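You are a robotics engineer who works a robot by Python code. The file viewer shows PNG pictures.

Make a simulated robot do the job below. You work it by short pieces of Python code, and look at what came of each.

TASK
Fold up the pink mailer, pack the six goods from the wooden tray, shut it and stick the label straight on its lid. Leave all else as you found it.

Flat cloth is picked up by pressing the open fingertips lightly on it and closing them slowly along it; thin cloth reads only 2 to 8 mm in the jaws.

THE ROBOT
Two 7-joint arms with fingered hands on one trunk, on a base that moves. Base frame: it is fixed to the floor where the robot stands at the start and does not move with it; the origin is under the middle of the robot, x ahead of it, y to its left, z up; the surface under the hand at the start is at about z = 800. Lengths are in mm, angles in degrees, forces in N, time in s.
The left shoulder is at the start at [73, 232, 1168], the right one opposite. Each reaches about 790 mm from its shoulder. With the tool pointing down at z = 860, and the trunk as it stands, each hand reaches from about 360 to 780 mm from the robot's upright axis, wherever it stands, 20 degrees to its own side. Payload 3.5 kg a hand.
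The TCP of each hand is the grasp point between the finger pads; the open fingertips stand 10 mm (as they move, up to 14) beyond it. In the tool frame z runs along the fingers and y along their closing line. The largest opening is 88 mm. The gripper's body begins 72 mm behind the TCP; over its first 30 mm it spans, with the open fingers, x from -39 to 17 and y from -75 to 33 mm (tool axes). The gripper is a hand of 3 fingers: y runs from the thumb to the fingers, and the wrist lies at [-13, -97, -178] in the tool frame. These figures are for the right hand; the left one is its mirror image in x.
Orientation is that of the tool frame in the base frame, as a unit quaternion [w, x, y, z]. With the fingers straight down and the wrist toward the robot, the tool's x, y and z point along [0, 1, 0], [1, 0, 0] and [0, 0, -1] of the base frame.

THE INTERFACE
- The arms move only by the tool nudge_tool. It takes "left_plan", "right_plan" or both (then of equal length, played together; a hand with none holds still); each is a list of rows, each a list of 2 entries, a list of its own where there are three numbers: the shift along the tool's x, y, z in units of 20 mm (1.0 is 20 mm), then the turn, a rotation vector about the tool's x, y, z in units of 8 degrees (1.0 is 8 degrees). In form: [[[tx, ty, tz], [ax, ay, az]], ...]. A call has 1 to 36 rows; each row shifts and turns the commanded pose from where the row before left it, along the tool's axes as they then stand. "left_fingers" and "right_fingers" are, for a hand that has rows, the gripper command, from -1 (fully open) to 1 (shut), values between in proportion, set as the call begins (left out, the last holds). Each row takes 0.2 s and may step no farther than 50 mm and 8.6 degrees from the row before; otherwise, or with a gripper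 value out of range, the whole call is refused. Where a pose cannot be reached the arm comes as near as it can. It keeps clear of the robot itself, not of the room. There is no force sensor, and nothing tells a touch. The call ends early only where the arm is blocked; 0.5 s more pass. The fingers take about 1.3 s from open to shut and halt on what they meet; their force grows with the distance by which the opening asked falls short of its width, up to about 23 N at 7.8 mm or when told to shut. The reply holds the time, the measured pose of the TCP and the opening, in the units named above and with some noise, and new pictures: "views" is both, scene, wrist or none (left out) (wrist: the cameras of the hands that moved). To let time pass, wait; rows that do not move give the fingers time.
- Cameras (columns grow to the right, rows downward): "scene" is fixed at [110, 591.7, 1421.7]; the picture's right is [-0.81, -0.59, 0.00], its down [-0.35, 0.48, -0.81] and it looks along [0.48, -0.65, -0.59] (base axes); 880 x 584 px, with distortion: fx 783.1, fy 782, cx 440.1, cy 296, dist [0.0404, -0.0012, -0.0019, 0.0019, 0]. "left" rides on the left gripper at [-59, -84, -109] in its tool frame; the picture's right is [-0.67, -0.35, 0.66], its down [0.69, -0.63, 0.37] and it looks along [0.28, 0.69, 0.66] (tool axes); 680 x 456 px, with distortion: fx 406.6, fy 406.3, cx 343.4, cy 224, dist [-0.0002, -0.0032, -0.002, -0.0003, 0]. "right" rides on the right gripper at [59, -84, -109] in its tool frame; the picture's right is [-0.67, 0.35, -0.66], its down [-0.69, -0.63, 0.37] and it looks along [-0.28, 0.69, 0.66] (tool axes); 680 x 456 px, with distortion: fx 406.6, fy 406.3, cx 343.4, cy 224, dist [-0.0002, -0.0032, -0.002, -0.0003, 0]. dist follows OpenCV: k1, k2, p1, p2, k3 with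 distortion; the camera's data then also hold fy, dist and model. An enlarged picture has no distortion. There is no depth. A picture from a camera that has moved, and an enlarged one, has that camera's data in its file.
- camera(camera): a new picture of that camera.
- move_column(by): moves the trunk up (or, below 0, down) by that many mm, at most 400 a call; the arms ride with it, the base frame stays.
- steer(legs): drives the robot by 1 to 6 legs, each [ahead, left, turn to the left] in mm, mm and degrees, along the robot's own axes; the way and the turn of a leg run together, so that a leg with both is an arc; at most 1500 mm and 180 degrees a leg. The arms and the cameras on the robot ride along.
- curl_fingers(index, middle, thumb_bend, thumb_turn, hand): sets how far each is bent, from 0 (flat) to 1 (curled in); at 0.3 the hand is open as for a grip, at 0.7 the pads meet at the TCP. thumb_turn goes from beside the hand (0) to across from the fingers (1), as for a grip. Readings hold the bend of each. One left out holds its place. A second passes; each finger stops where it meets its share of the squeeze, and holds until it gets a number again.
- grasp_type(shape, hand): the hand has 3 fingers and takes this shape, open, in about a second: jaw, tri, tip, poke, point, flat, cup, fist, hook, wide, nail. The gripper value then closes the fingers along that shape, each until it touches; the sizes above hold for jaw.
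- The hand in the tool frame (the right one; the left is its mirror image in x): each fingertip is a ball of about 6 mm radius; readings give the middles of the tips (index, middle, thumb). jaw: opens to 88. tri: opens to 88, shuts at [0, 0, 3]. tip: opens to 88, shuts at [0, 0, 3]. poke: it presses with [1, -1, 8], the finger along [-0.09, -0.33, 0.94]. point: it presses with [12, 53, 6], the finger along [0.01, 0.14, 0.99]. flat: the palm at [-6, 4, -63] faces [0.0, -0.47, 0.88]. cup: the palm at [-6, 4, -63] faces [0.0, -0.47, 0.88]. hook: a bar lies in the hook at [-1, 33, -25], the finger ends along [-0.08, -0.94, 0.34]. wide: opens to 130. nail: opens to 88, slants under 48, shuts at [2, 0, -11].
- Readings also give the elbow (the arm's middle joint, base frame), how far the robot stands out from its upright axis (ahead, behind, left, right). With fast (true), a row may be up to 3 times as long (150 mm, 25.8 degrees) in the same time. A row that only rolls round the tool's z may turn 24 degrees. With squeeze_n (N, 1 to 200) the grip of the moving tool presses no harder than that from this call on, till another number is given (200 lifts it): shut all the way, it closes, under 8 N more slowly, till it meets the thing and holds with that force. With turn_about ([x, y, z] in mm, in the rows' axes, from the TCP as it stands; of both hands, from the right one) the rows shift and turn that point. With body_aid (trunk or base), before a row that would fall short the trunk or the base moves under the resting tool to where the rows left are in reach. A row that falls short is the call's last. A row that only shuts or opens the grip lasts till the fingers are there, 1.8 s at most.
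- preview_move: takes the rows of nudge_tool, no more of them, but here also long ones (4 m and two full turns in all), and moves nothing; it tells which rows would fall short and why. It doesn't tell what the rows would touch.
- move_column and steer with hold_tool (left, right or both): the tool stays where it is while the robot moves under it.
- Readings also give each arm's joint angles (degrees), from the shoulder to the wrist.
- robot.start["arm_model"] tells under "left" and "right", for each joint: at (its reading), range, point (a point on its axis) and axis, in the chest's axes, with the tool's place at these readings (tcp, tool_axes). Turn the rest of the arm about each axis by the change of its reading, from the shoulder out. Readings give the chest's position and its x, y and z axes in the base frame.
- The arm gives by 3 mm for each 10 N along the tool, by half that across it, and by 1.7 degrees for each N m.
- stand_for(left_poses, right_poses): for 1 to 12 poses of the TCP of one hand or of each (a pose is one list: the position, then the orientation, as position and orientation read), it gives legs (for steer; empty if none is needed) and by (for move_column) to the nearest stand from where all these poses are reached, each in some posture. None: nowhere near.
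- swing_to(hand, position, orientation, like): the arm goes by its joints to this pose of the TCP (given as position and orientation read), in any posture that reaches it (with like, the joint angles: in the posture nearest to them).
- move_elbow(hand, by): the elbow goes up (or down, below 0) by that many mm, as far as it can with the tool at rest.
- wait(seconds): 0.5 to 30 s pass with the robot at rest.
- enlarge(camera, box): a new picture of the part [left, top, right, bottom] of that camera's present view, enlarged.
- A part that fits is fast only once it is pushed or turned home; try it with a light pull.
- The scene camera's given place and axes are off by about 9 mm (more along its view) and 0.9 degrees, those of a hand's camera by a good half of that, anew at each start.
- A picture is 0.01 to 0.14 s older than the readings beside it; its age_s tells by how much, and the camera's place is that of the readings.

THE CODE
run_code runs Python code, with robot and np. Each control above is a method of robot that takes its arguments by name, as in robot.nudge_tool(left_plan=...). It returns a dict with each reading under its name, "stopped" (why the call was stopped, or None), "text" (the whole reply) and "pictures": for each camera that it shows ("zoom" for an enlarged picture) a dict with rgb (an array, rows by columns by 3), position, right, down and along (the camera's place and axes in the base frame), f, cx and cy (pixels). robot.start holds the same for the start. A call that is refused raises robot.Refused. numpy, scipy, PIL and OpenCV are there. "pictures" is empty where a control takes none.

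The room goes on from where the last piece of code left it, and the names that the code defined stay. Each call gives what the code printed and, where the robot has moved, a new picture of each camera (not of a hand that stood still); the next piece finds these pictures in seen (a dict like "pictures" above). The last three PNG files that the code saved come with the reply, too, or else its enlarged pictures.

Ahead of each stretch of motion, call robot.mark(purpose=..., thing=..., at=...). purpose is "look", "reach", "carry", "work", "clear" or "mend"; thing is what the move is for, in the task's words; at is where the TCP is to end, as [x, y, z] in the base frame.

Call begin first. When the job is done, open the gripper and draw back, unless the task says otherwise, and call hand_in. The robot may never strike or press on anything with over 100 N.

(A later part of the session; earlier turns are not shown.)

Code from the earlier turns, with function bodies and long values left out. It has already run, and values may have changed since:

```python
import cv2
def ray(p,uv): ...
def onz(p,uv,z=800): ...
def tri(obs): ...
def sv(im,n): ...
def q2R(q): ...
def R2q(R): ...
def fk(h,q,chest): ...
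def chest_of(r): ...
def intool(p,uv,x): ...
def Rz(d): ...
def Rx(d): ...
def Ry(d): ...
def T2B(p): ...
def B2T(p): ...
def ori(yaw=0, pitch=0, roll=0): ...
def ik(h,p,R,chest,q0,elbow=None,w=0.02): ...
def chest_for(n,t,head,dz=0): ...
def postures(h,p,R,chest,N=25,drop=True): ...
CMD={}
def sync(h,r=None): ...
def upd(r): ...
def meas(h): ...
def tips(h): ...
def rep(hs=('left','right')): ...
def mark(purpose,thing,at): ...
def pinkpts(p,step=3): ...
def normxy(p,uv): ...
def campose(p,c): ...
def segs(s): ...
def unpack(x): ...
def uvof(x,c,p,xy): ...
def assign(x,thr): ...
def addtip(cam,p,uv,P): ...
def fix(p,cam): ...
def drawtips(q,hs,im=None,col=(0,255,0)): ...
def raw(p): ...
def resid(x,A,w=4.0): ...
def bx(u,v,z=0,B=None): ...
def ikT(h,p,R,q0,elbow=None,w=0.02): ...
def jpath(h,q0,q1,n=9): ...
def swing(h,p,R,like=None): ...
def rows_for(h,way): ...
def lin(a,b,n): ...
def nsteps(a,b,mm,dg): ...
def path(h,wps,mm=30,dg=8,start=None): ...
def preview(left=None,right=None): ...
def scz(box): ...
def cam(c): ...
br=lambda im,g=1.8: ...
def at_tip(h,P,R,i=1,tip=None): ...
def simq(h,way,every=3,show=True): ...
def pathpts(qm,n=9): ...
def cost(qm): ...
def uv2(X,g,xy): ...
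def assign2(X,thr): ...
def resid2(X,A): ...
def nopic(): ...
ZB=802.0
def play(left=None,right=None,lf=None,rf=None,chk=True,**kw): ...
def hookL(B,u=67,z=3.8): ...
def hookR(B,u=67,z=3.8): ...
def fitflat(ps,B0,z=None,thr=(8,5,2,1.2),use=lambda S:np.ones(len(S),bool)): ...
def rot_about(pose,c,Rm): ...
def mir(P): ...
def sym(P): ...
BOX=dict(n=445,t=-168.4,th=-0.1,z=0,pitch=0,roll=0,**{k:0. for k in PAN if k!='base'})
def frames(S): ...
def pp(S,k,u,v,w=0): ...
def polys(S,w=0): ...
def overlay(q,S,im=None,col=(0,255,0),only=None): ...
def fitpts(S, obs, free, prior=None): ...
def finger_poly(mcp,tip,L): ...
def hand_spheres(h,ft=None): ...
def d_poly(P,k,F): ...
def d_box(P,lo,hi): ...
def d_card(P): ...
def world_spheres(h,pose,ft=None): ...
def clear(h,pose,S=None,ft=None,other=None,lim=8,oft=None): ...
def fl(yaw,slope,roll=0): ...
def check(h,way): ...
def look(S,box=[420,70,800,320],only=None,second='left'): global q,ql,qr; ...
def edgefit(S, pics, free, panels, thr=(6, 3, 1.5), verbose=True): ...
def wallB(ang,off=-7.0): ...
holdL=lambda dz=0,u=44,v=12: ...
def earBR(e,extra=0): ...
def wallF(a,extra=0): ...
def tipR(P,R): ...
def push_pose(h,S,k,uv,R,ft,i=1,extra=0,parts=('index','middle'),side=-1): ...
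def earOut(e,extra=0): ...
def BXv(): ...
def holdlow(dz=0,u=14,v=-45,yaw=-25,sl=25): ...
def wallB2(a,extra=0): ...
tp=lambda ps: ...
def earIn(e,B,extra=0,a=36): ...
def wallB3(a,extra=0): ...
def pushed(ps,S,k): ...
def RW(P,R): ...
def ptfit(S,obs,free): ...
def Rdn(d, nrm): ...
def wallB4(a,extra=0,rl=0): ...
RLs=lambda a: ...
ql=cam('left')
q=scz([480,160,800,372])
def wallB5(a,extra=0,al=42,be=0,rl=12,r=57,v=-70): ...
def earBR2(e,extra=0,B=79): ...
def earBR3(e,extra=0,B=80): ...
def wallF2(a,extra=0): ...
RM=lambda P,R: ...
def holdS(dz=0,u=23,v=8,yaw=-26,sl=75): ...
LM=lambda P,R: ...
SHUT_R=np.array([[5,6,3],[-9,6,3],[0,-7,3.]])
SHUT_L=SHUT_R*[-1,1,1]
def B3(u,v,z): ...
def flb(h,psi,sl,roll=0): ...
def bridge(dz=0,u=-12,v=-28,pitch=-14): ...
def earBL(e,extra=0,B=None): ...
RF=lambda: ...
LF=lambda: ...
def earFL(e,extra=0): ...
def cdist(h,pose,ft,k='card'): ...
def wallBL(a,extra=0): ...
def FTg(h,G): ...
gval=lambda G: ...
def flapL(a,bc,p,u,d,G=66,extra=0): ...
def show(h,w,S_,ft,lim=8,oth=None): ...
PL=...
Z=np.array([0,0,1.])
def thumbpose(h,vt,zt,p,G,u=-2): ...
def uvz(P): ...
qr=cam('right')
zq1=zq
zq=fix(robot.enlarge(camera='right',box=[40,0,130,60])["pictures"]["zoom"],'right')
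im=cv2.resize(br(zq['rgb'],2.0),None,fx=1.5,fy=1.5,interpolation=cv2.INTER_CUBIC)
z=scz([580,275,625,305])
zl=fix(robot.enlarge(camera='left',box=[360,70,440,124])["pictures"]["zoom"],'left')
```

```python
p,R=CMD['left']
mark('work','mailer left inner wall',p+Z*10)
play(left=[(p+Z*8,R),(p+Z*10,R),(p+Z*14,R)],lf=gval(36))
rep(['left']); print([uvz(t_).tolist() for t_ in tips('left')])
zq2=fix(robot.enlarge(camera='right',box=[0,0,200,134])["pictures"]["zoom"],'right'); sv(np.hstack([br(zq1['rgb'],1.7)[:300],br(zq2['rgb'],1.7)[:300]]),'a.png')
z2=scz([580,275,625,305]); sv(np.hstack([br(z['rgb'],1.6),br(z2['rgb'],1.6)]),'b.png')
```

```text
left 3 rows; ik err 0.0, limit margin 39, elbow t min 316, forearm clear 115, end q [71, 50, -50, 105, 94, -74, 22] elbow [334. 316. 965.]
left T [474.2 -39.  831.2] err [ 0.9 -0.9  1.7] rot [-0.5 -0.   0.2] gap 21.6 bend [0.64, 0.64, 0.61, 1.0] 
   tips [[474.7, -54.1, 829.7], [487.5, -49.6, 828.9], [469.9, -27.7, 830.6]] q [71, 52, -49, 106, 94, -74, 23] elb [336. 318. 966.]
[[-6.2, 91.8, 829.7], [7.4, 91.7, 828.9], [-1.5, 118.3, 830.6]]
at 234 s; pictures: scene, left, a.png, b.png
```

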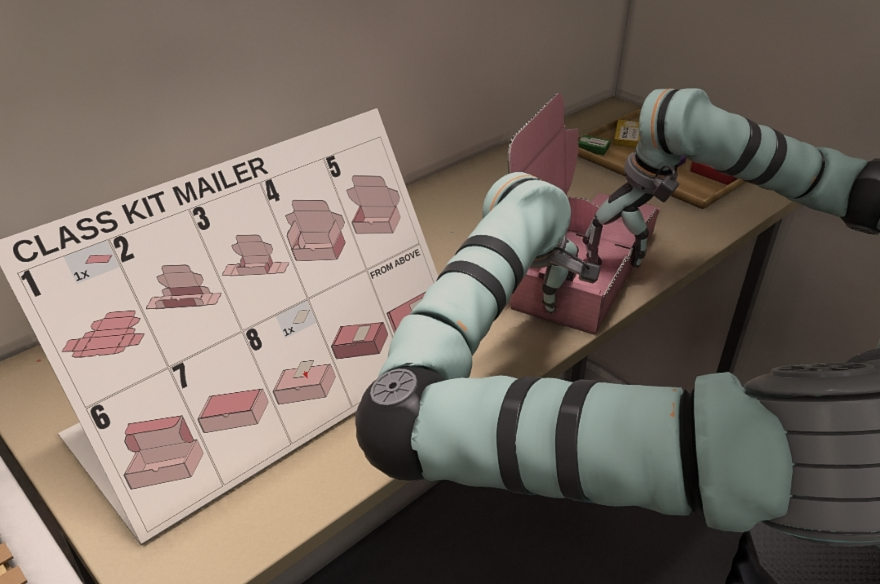

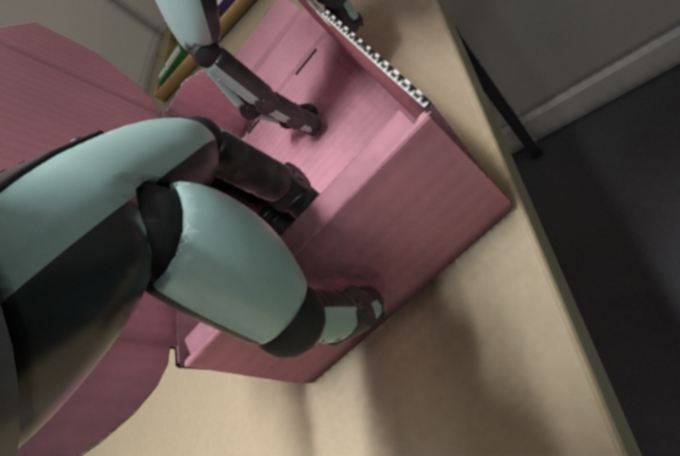

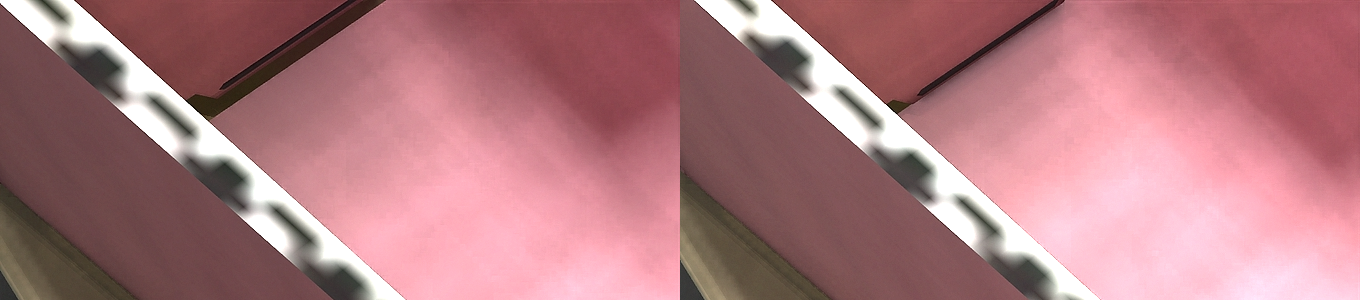

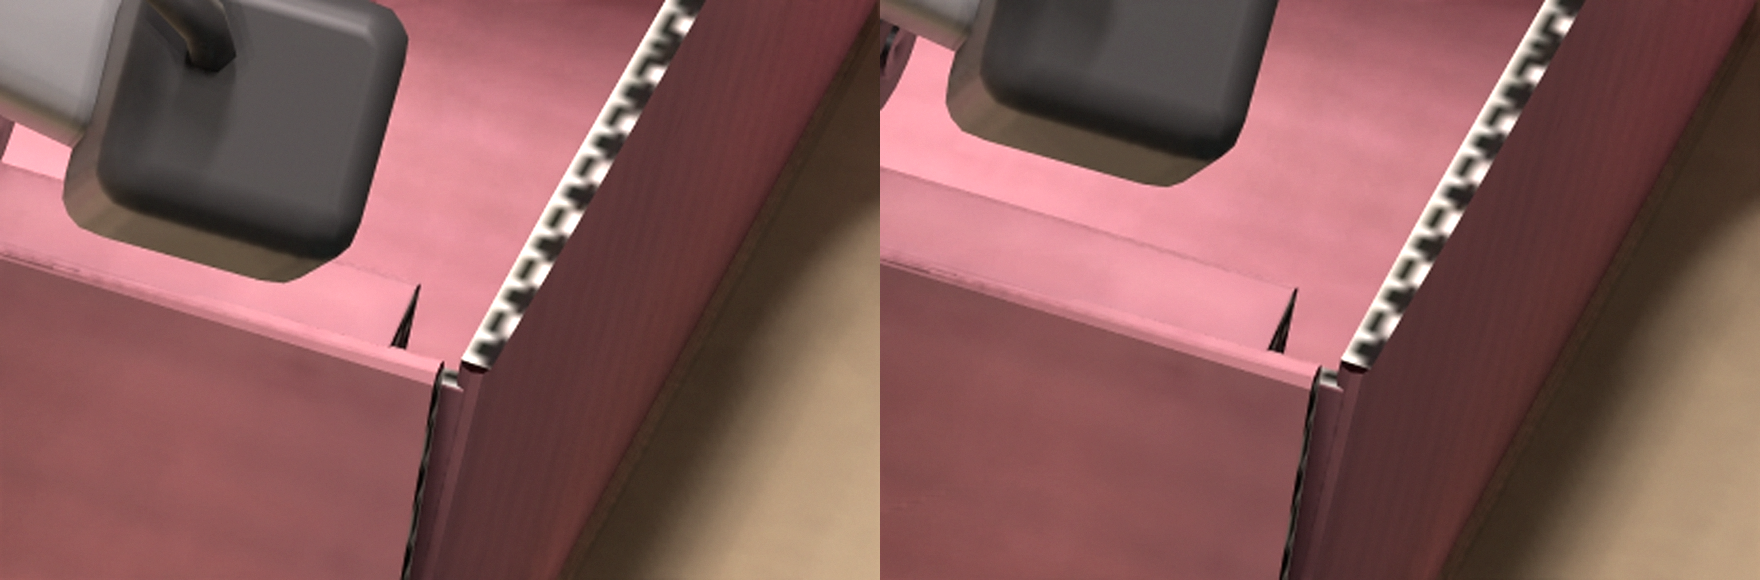

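```python
def toppress(h,z,u=-2,p=-8,vf=101.0):
    s=1 if h=='left' else -1
    return at_tip(h,B3(u,s*vf,z-ZB),ori(BOX['th']-90*s,p),tip=[2*s,6,3])
p,R=CMD['left']
w1=path('left',[(p+Z*42,R),toppress('left',881)],mm=24)
w2=[toppress('left',z_) for z_ in (879,876,872,867,863,860)]
mark('work','mailer left wall top',w2[-1][0])
play(left=w1)
try: play(left=w2,lf=1)
except RuntimeError as e: print(e)
rep(); print([uvz(t_).tolist() for t_ in tips('left')])
zq3=fix(robot.enlarge(camera='right',box=[0,0,200,134])["pictures"]["zoom"],'right'); sv(np.hstack([br(zq2['rgb'],1.7)[:300],br(zq3['rgb'],1.7)[:300]]),'a.png')
z3=scz([580,275,625,305]); sv(np.hstack([br(z2['rgb'],1.6),br(z3['rgb'],1.6)]),'b.png')
```

```text
left 3 rows; ik err 0.0, limit margin 38, elbow t min 295, forearm clear 126, end q [84, 51, -53, 102, 107, -87, 31] elbow [ 358.  295. 1018.]
left 6 rows; ik err 0.0, limit margin 42, elbow t min 295, forearm clear 138, end q [81, 50, -54, 102, 104, -85, 30] elbow [ 356.  295. 1006.]
left T [473.5 -41.3 870.8] err [ 1.8 -1.7  7. ] rot [-0.2 -0.2  0.1] gap 0.3 bend [0.7, 0.71, 0.7, 1.0] 
   tips [[468.9, -45.0, 865.7], [483.5, -42.3, 867.5], [471.1, -36.4, 869.2]] q [82, 51, -54, 103, 104, -85, 30] elb [ 358.  294. 1009.]
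right T [ 465.9 -183.2  832.7] err [ 0.8 -0.6 10.5] rot [ 0.4 -2.5 -0.2] gap 44.4 bend [0.31, 0.3, 0.65, 0.99] 
   tips [[507.1, -164.1, 811.7], [511.4, -177.5, 810.7], [455.7, -182.4, 835.8]] q [73, 32, -39, 93, 100, -126, 76] elb [ 267. -391.  934.]
[[-8.5, 102.4, 865.7], [6.2, 99.9, 867.5], [-3.4, 109.7, 869.2]]
at 237 s; pictures: scene, left, a.png, b.png
```

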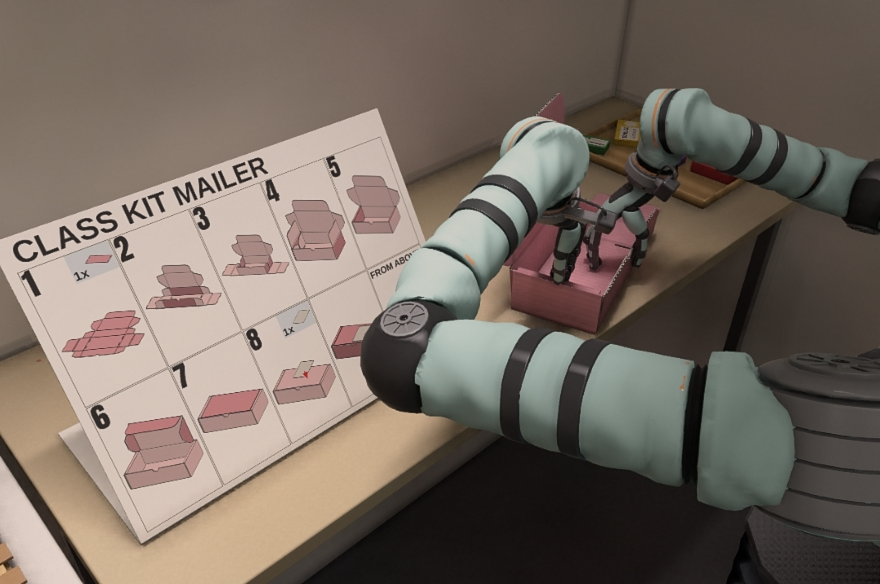

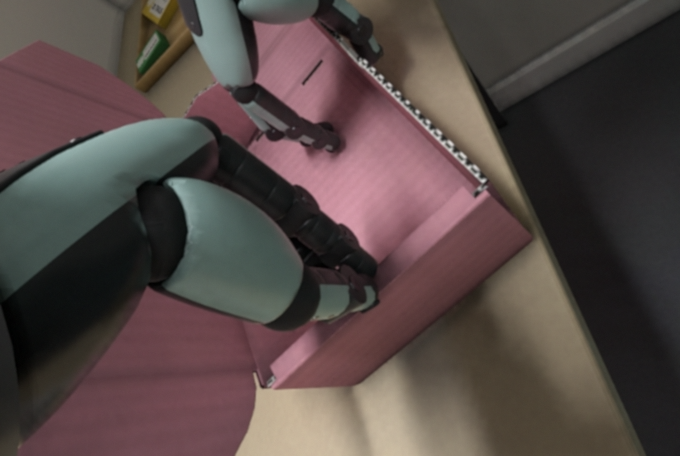

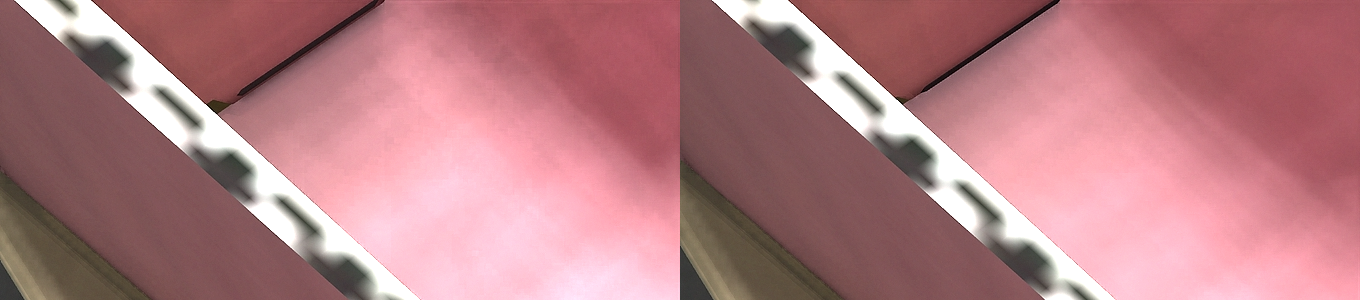

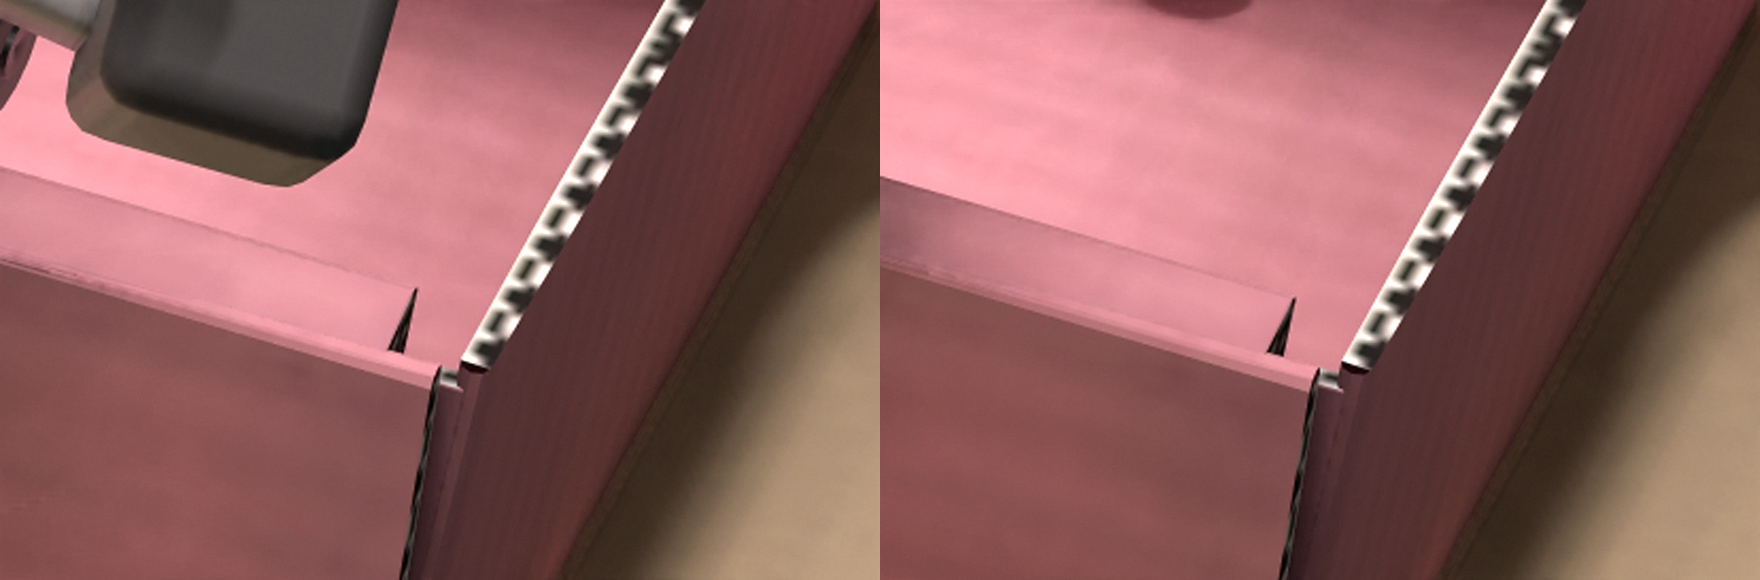

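```python
try: play(left=[toppress('left',z_) for z_ in (857,854)])
except RuntimeError as e: print(e)
rep(['left']); print([uvz(t_).tolist() for t_ in tips('left')])
zq4=fix(robot.enlarge(camera='right',box=[0,0,200,134])["pictures"]["zoom"],'right'); sv(np.hstack([br(zq3['rgb'],1.7)[:300],br(zq4['rgb'],1.7)[:300]]),'a.png')
z4=scz([580,275,625,305]); sv(np.hstack([br(z3['rgb'],1.6),br(z4['rgb'],1.6)]),'b.png')
```

```text
left 2 rows; ik err 0.0, limit margin 42, elbow t min 295, forearm clear 135, end q [80, 50, -54, 102, 103, -84, 29] elbow [ 354.  295. 1003.]
left T [473.2 -41.4 870.3] err [ 1.5 -1.8 12.5] rot [-0.2 -0.6 -0.1] gap 0.3 bend [0.71, 0.71, 0.7, 1.0] 
   tips [[469.4, -46.7, 867.7], [483.3, -42.3, 867.1], [470.8, -36.4, 868.7]] q [82, 50, -54, 103, 104, -85, 30] elb [ 360.  294. 1010.]
stopped or short: None, off 12.7
left T [473.2 -41.4 870.3] err [ 1.5 -1.8 12.5] rot [-0.2 -0.6 -0.1] gap 0.3 bend [0.71, 0.71, 0.7, 1.0] 
   tips [[469.4, -46.7, 867.7], [483.3, -42.3, 867.1], [470.8, -36.4, 868.7]] q [82, 50, -54, 103, 104, -85, 30] elb [ 360.  294. 1010.]
[[-8.6, 100.6, 867.7], [5.9, 99.9, 867.1], [-3.7, 109.8, 868.7]]
at 238 s; pictures: scene, a.png, b.png
```

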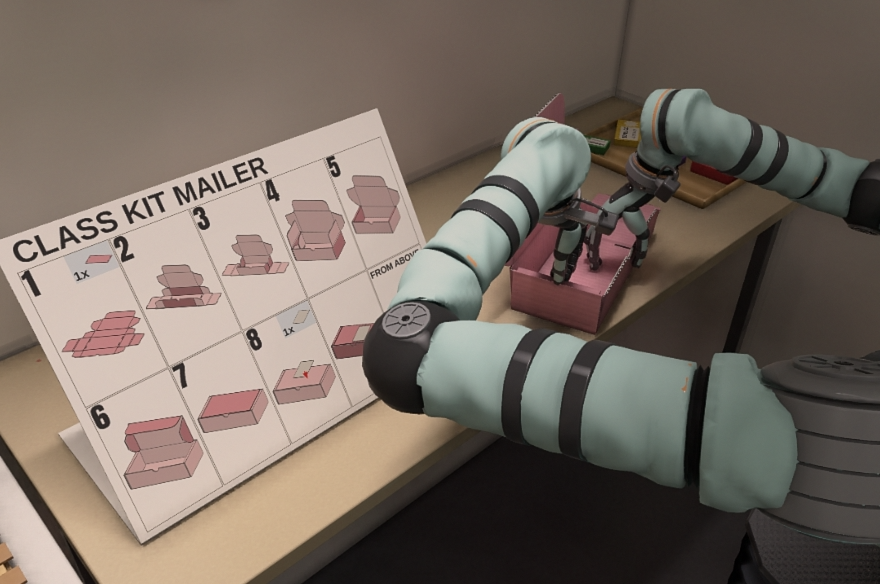

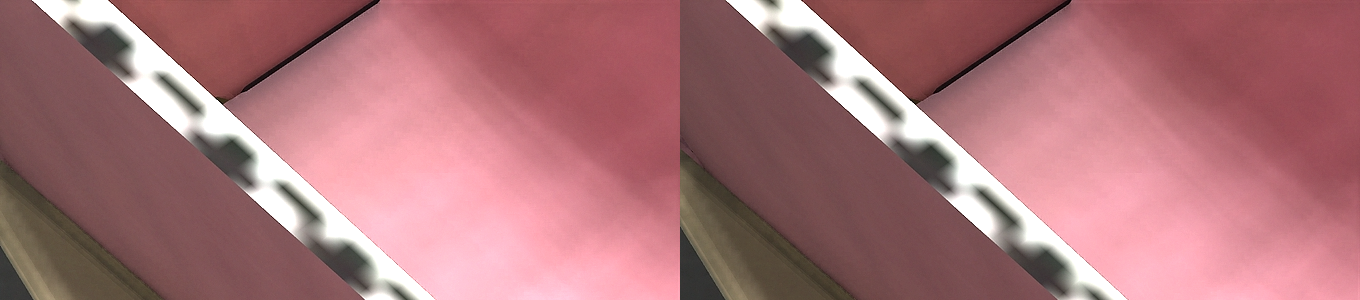

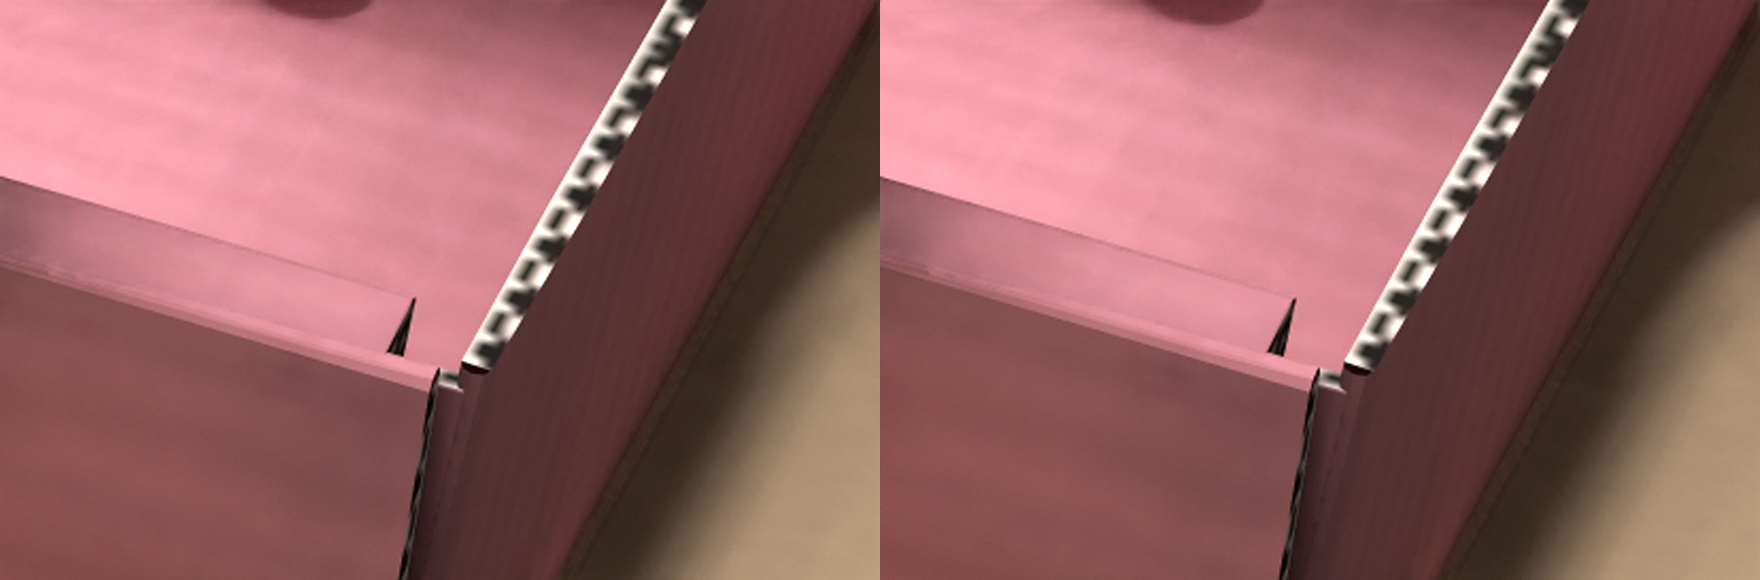

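```python
BOX.update(oL=90,sL=85,iL=95,F=86,B=84,eBL=90,eFL=90)
BOX0=dict(BOX); BOX.update(n=485,t=-115,th=-14)
def flapR(a,bc,p,u,d,G=66,extra=0):
    S=dict(BOX,oR=a,sR=bc/2,iR=bc/2); R=ori(BOX['th']+90,p); ft=FTg('right',G)
    return push_pose('right',S,'iR',(u+9,-176-d),R,ft,i=1,extra=extra),S,ft
def earFR(e,extra=0):
    S=dict(BOX,eFR=e); R=ori(BOX['th']+np.interp(e,[0,60,165],[80,86,88]),np.interp(e,[0,90,165],[22,24,14]))
    return push_pose('right',S,'eFR',(-57-30,-105-np.interp(e,[0,90,165],[36,38,41])),R,SHUT_R,i=1 if e<100 else 0,extra=extra,parts=('index','middle','thumb')),S
def holdC(dz=0,u=0,v=35,yaw=-75,p=-6): return at_tip('left',B3(u,v,6+dz),ori(yaw,p),tip=[2,3,3])
HC=holdC(0)
print('hold',clear('left',HC,BOX,SHUT_L,lim=15),round(cdist('left',HC,SHUT_L)))
EE=[0,18,36,54,72,88,104,120,135,150,166]
for e in EE:
    w,S_=earFR(e); print(e,end=''); show('right',w,S_,SHUT_R,12,HC)
for P_ in PL[:4]+PL[-2:]:
    w,S_,ft=flapR(*P_); print(P_,end=''); show('right',w,S_,ft,8,HC)
way=path('right',[earFR(e)[0] for e in EE],mm=40)
w0=flapR(0,0,62,-42,44,66,-4)[0]
way+=path('right',[earFR(90)[0],(w0[0]+np.array([-30,-50,60.]),w0[1]),w0]+[flapR(*P_)[0] for P_ in PL[1:]]+[thumbpose('right',117.3,822.5,0,24)],start=way[-1],mm=40)
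o=simq('right',way,every=4); check('right',way)
BOX1=dict(BOX); BOX.update(BOX0)
```

```text
hold index/table 2, middle/table 2, thumb/table 3, index/base -0, middle/base -0, thumb/base 0 97
0   mid uvz [ -72. -141.  830.] thumb [ -83. -151.  825.] middle/eFR 0
18   mid uvz [ -63. -145.  831.] thumb [ -74. -155.  826.] middle/eFR 0
36   mid uvz [ -53. -146.  831.] thumb [ -63. -157.  826.] middle/eFR 0
54   mid uvz [ -41. -143.  832.] thumb [ -51. -154.  827.] middle/eFR 0
72   mid uvz [ -29. -135.  833.] thumb [ -39. -147.  828.] index/eFR 9, middle/eFR 0
88   mid uvz [ -22. -125.  833.] thumb [ -32. -137.  828.] index/eFR 5, middle/eFR 0
104   mid uvz [  -5. -109.  834.] thumb [ -14. -121.  829.] index/eFR 0, middle/eFR 1, middle/eBR 6
120   mid uvz [ -5. -97. 834.] thumb [ -14. -109.  829.] index/eFR 0, middle/eFR 5, middle/eBR 11
135   mid uvz [ -8. -86. 833.] thumb [-18. -98. 829.] index/eFR 0, middle/eFR 9
150   mid uvz [-15. -76. 833.] thumb [-25. -88. 829.] index/eFR 0, middle/eFR 12
166   mid uvz [-26. -68. 832.] thumb [-36. -80. 829.] index/F 11, thumb/F 10, index/eFR 0, thumb/eFR 8
(0, 0, 62, -41, 44)   mid uvz [ -32. -220.  763.] thumb [ -41. -252.  705.] middle/iR 0
(10, 0, 62, -41, 44)   mid uvz [ -32. -224.  790.] thumb [ -41. -255.  733.] middle/iR 0
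(20, 0, 60, -40, 43)   mid uvz [ -31. -221.  814.] thumb [ -40. -255.  758.] middle/iR 0
(32, 1, 56, -34, 42)   mid uvz [ -25. -213.  841.] thumb [ -34. -251.  787.] index/iR 7, middle/iR 0
(90, 92, 31, -2, 42)   mid uvz [  7. -62. 872.] thumb [  -2. -119.  839.] thumb/eBR 6, thumb/oR 3, index/iR 0, middle/iR -0
(90, 106, 29, -2, 42)   mid uvz [  7. -61. 861.] thumb [  -2. -119.  830.] thumb/eBR 6, thumb/oR 3, index/iR 0, middle/iR -0
0 q [  67.   33.  -35.   96.   97. -122.   66.] e 0.0 wrist [ 435. -219. 1023.] elbow [ 244. -405.  916.]
4 q [  46.   36.  -16.  115.   93. -106.   32.] e 0.0 wrist [ 361. -304. 1001.] elbow [ 160. -442.  849.]
8 q [ 29.  31.   2. 118. 110. -99.  -7.] e 0.0 wrist [ 318. -385.  959.] elbow [  83. -437.  802.]
12 q [  38.   31.    1.  104.  117. -103.  -15.] e 0.0 wrist [ 376. -399.  957.] elbow [ 126. -432.  819.]
16 q [  47.   28.   -7.   98.  110. -103.  -11.] e 0.0 wrist [ 416. -345.  974.] elbow [ 172. -409.  835.]
20 q [  40.   29.   -0.  102.  116. -103.  -15.] e 0.0 wrist [ 388. -391.  957.] elbow [ 137. -423.  820.]
24 q [  27.   31.   17.   80.  157. -118.  -40.] e 0.0 wrist [ 332. -553.  825.] elbow [  68. -440.  800.]
28 q [  35.   17.   30.   59.  157. -141.  -39.] e 0.0 wrist [ 350. -535.  729.] elbow [ 114. -382.  787.]
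32 q [  38.   19.   27.   84.  147. -129.  -22.] e 0.0 wrist [ 371. -518.  877.] elbow [ 127. -389.  796.]
36 q [  47.   11.   22.   90.  129. -121.  -17.] e 0.0 wrist [ 419. -425.  936.] elbow [ 176. -338.  809.]
40 q [  49.   10.   14.   92.  116. -124.  -12.] e 0.0 wrist [ 431. -376.  960.] elbow [ 187. -332.  816.]
44 q [  53.   17.    2.   93.  110. -131.   -0.] e 0.0 wrist [ 442. -331.  994.] elbow [ 203. -355.  837.]
45 q [  55.   19.   -3.   92.  109. -134.    4.] e 0.0 wrist [ 446. -314. 1002.] elbow [ 210. -361.  846.]
right 46 rows; ik err 9.4, limit margin 0, elbow t min -444, forearm clear 55, end q [55, 19, -3, 92, 109, -134, 4] elbow [ 210. -361.  846.]
at 238 s; pictures: none, as the robot has not moved
```

```python
def pinchF(B,z=836,v=-27,p=-4): return (bx(-59.5,v,z-ZB,[B['n'],B['t'],B['th']]),ori(B['th'],p))
pl,Rl=CMD['left']; p,R=CMD['right']; g=pinchF(BOX0)
wr=[(p+Z*10,R)]+lin((p+Z*12,R),g,4)+[g]*2
wl=path('left',[(pl+Z*48,Rl)],mm=17)
mark('reach','mailer front wall',g[0])
play(left=wl,right=wr,rf=1)
rep(); print([uvz(t_).tolist() for t_ in tips('right')])
S=dict(BOX); look(S,[420,70,800,420])
S=edgefit(S,[q,ql,qr],['n','t','th','B','F'],['tuck','wL','wR','oL','oR','iR','F','eFR'],thr=(6,3,1.5))
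sv(overlay(q,S,br(q['rgb'],1.3)),'a.png')
```

```text
left 3 rows; ik err 0.0, limit margin 42, elbow t min 293, forearm clear 143, end q [86, 51, -53, 101, 110, -88, 31] elbow [ 357.  293. 1032.]
right 7 rows; ik err 0.0, limit margin 36, elbow t min -417, forearm clear 133, end q [61, 34, -31, 108, 79, -111, 65] elbow [ 221. -417.  891.]
left T [473.6 -40.7 906.6] err [ 1.9 -1.1  0.8] rot [-0.1  0.1 -0. ] gap 0.3 bend [0.72, 0.71, 0.75, 1.0] 
   tips [[469.5, -43.3, 904.2], [481.6, -39.7, 904.2], [475.2, -41.5, 906.0]] q [87, 52, -53, 104, 110, -88, 32] elb [ 360.  295. 1036.]
right T [ 466.  -183.3  835. ] err [ 0.   0.8 -1. ] rot [-0.   0.1 -0.2] gap 21.6 bend [0.69, 0.62, 0.55, 1.0] 
   tips [[470.7, -176.4, 830.2], [481.6, -187.1, 831.3], [442.7, -192.2, 833.9]] q [61, 34, -31, 110, 80, -114, 68] elb [ 223. -419.  887.]
[[-52.4, -21.4, 830.2], [-45.9, -35.2, 831.3], [-84.2, -26.5, 833.9]]
{'n': 513.3, 't': -140.4, 'th': 19.7, 'B': 84.2, 'F': 81.2} n 197 med 0.57
at 242 s; pictures: scene, right, left, a.png
```

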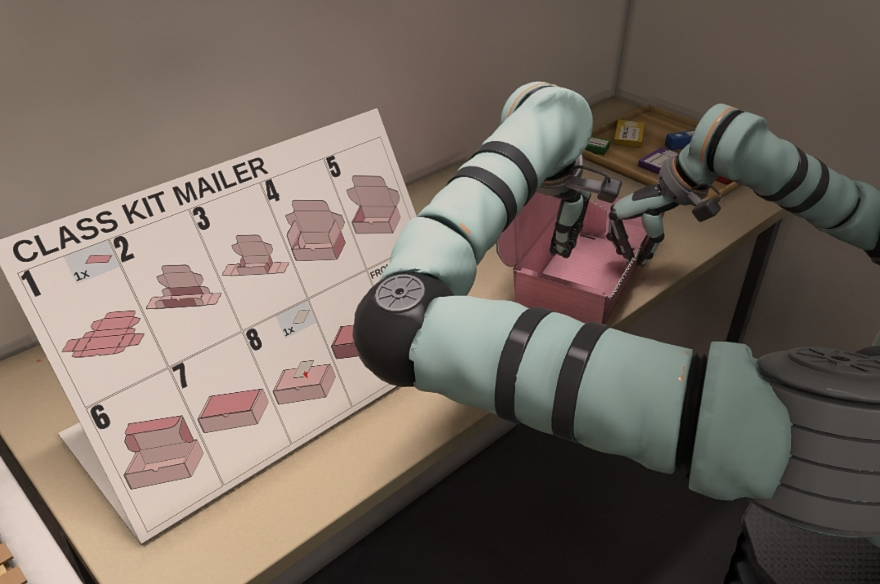

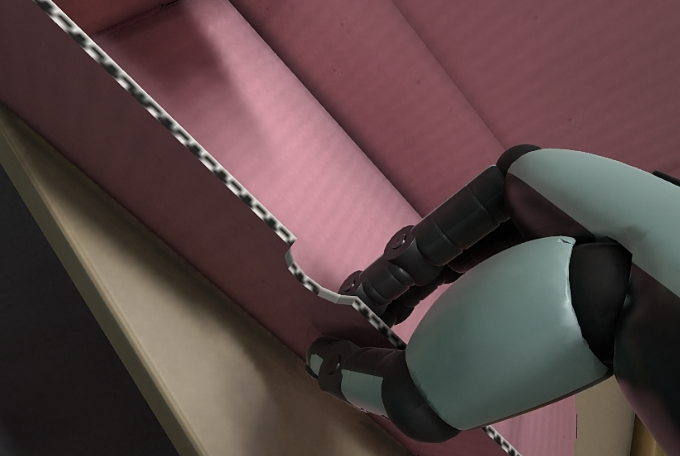

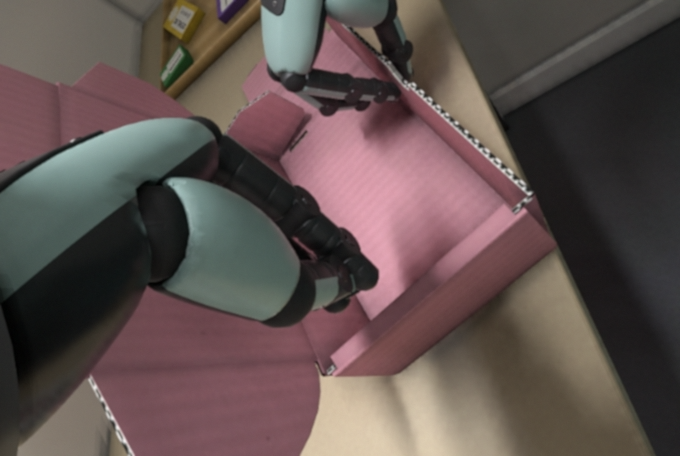

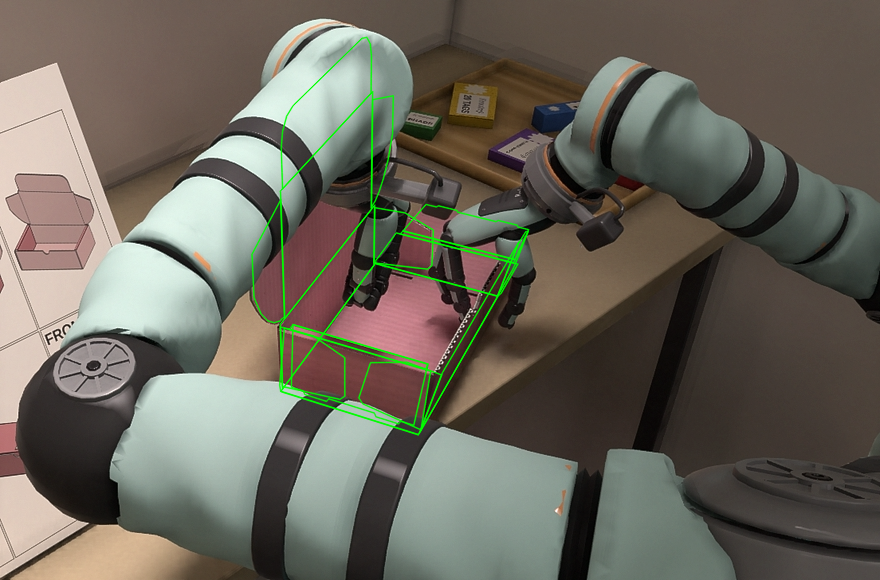

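```python
BOX0.update(n=513.0,t=-139.5,th=20.0,F=83,B=84)
p,R=CMD['right']; B0=BOX0; B1=dict(BOX0,n=485,t=-115,th=-14)
def mixB(B0,B1,f): return dict(B0,**{k:B0[k]+(B1[k]-B0[k])*f for k in('n','t','th')})
def carry(pose,B0,B1):
    Rr=Rz(B1['th']-B0['th']); return (np.array([B1['n'],B1['t'],0])+Rr@(pose[0]-np.array([B0['n'],B0['t'],0])),Rr@pose[1])
fs=[0,0,0.1,0.27,0.47,0.67,0.86,1,1]
wr=[carry((p,R),B0,mixB(B0,B1,f)) for f in fs]
BOX.update(B1); hv=holdC(85); hc=holdC(25)
wl=[CMD['left']]*3+lin(CMD['left'],hv,4)+lin(hv,hc,2)
for f,l,w in zip(fs,wl,wr): print(f,clear('left',l,mixB(B0,B1,f),SHUT_L,other=w,oft=SHUT_R,lim=15))
mark('carry','mailer',wr[-1][0])
play(left=wl,right=wr)
rep(); print([uvz(t_).tolist() for t_ in tips('right')])
S=dict(BOX); look(S,[420,70,800,420])
S=edgefit(S,[q,ql,qr],['n','t','th','B','F'],['tuck','wL','wR','oL','oR','iR','F','eFR'],thr=(8,4,2))
sv(overlay(q,S,br(q['rgb'],1.3)),'a.png'); sv(np.hstack([overlay(ql,S,br(ql['rgb'],1.2)),overlay(qr,S,br(qr['rgb'],1.2))]),'c.png')
```

```text
0 
0 
0.1 
0.27 
0.47 
0.67 
0.86 
1 
1 index/other 15, palm/other 12, camera/other 11
left 9 rows; ik err 0.0, limit margin 41, elbow t min 257, forearm clear 111, end q [80, 42, -54, 94, 101, -81, 20] elbow [367. 259. 982.]
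right 9 rows; ik err 0.0, limit margin 18, elbow t min -419, forearm clear 124, end q [72, 29, -50, 116, 91, -146, 139] elbow [ 266. -377.  917.]
left T [493.  -77.6 836.1] err [ 2.1  1.3 -0.2] rot [-0.  -0.  -0.2] gap 0.3 bend [0.72, 0.72, 0.75, 1.0] 
   tips [[487.3, -76.3, 835.5], [504.0, -75.4, 834.0], [496.1, -79.6, 836.2]] q [80, 43, -54, 94, 101, -81, 19] elb [362. 257. 985.]
right T [ 422.1 -126.   833.6] err [ 1.  -0.4 -2.4] rot [-0.3 -0.3  0.1] gap 1.5 bend [0.73, 0.73, 0.6, 1.0] 
   tips [[418.0, -120.2, 832.0], [417.7, -134.9, 834.0], [408.0, -123.4, 832.8]] q [73, 29, -51, 116, 92, -145, 139] elb [ 268. -381.  923.]
[[-63.7, -21.2, 832.0], [-60.5, -35.6, 834.0], [-72.7, -26.8, 832.8]]
{'n': 480.9, 't': -105.4, 'th': -8.9, 'B': 83.5, 'F': 86.1} n 195 med 0.29
at 244 s; pictures: scene, right, left, a.png, c.png
```

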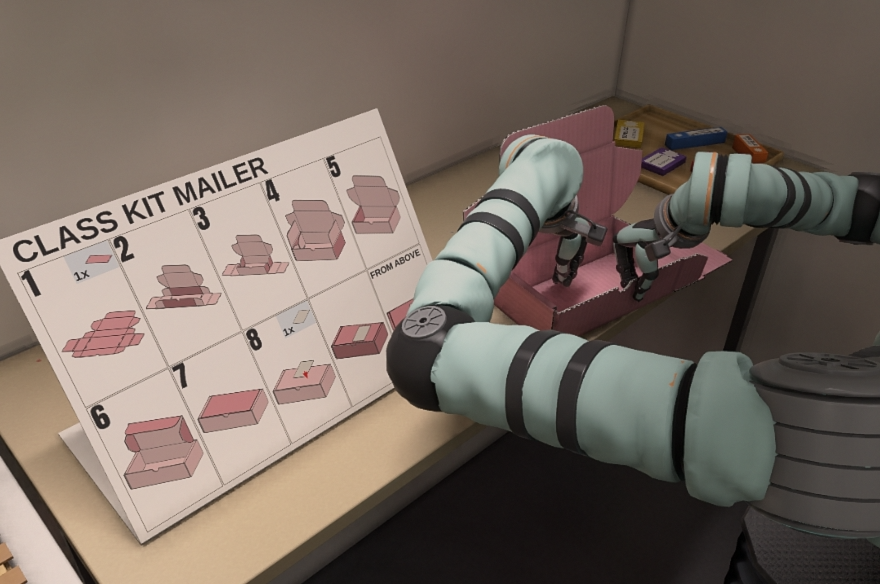

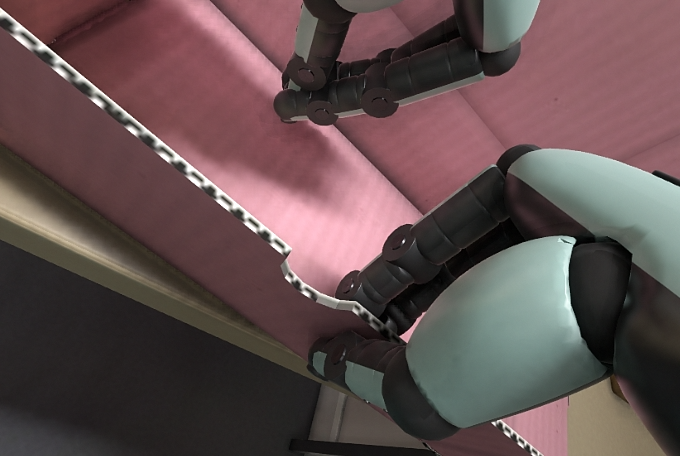

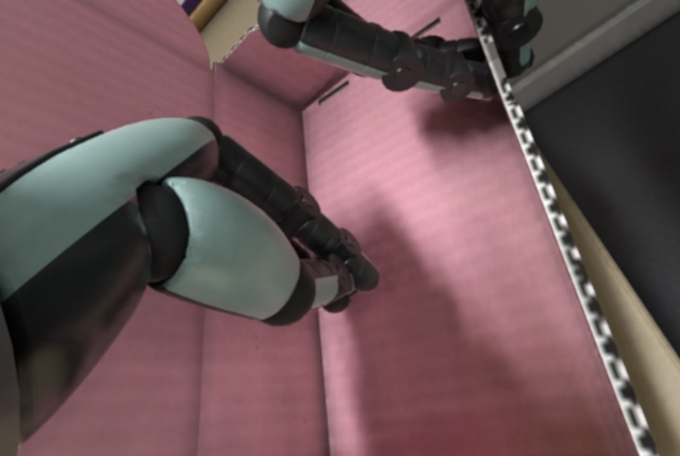

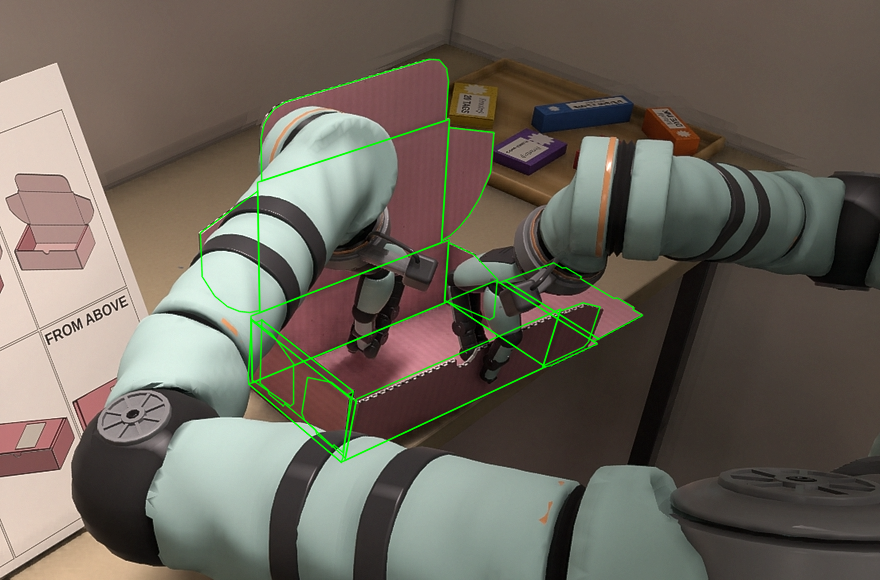

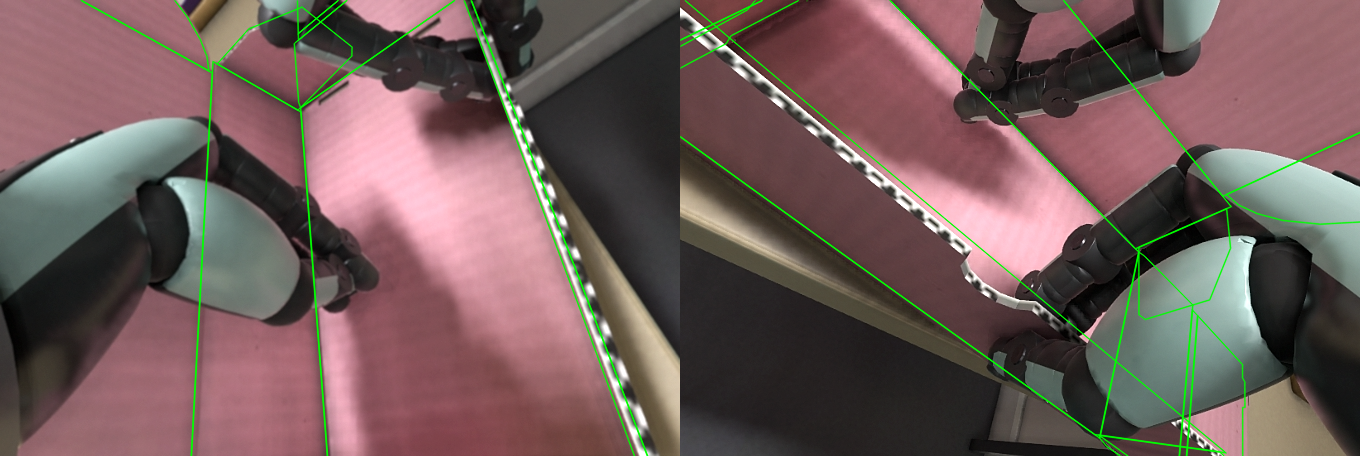

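```python
BOX.update(n=468,t=-105.4,th=-8.9,B=83.5,F=83)
p,R=CMD['right']; w=(p+np.array([-13,0,0.]),R)
wr=lin((p,R),w,2); wl=[holdC(z_,10,32) for z_ in (20,12,4,-2,-7)]
mark('carry','mailer',w[0])
play(left=wl,right=wr)
rep(); print([uvz(t_).tolist() for t_ in tips('left')])
S=dict(BOX); look(S,[420,70,800,420]); q2=scz([560,170,780,316])
S=edgefit(S,[q,q2,ql,qr],['n','t','th','B','F','eFR','eBR'],['tuck','wL','wR','oL','oR','iR','F','eFR','eBR'],thr=(8,4,2))
sv(overlay(q2,S,br(q2['rgb'],1.3)),'a.png')
```

```text
left 5 rows; ik err 0.0, limit margin 47, elbow t min 268, forearm clear 105, end q [76, 42, -55, 96, 96, -79, 19] elbow [359. 268. 963.]
right 2 rows; ik err 0.0, limit margin 18, elbow t min -384, forearm clear 126, end q [73, 31, -52, 119, 94, -146, 143] elbow [ 268. -384.  926.]
left T [482.1 -74.8 811.5] err [ 1.9 -1.5  7.2] rot [-0.3 -0.3 -0.1] gap 0.3 bend [0.73, 0.72, 0.75, 1.0] 
   tips [[476.1, -73.1, 810.0], [492.5, -72.6, 809.7], [484.3, -75.9, 810.9]] q [77, 43, -55, 96, 97, -79, 19] elb [356. 267. 969.]
right T [ 408.2 -125.   835.2] err [ 0.1  0.7 -0.8] rot [-0.4 -0.3  0.1] gap 0.0 bend [0.73, 0.73, 0.6, 1.0] 
   tips [[405.0, -119.8, 834.3], [403.7, -134.4, 834.5], [394.1, -122.4, 834.4]] q [75, 32, -55, 119, 94, -143, 143] elb [ 269. -388.  940.]
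[[3.0, 33.1, 810.0], [19.1, 36.2, 809.7], [11.5, 31.6, 810.9]]
{'n': 465.8, 't': -105.9, 'th': -9.3, 'B': 83.4, 'F': 86.0, 'eFR': -1.6, 'eBR': 95.1} n 313 med 0.28
at 246 s; pictures: scene, right, left, a.png
```

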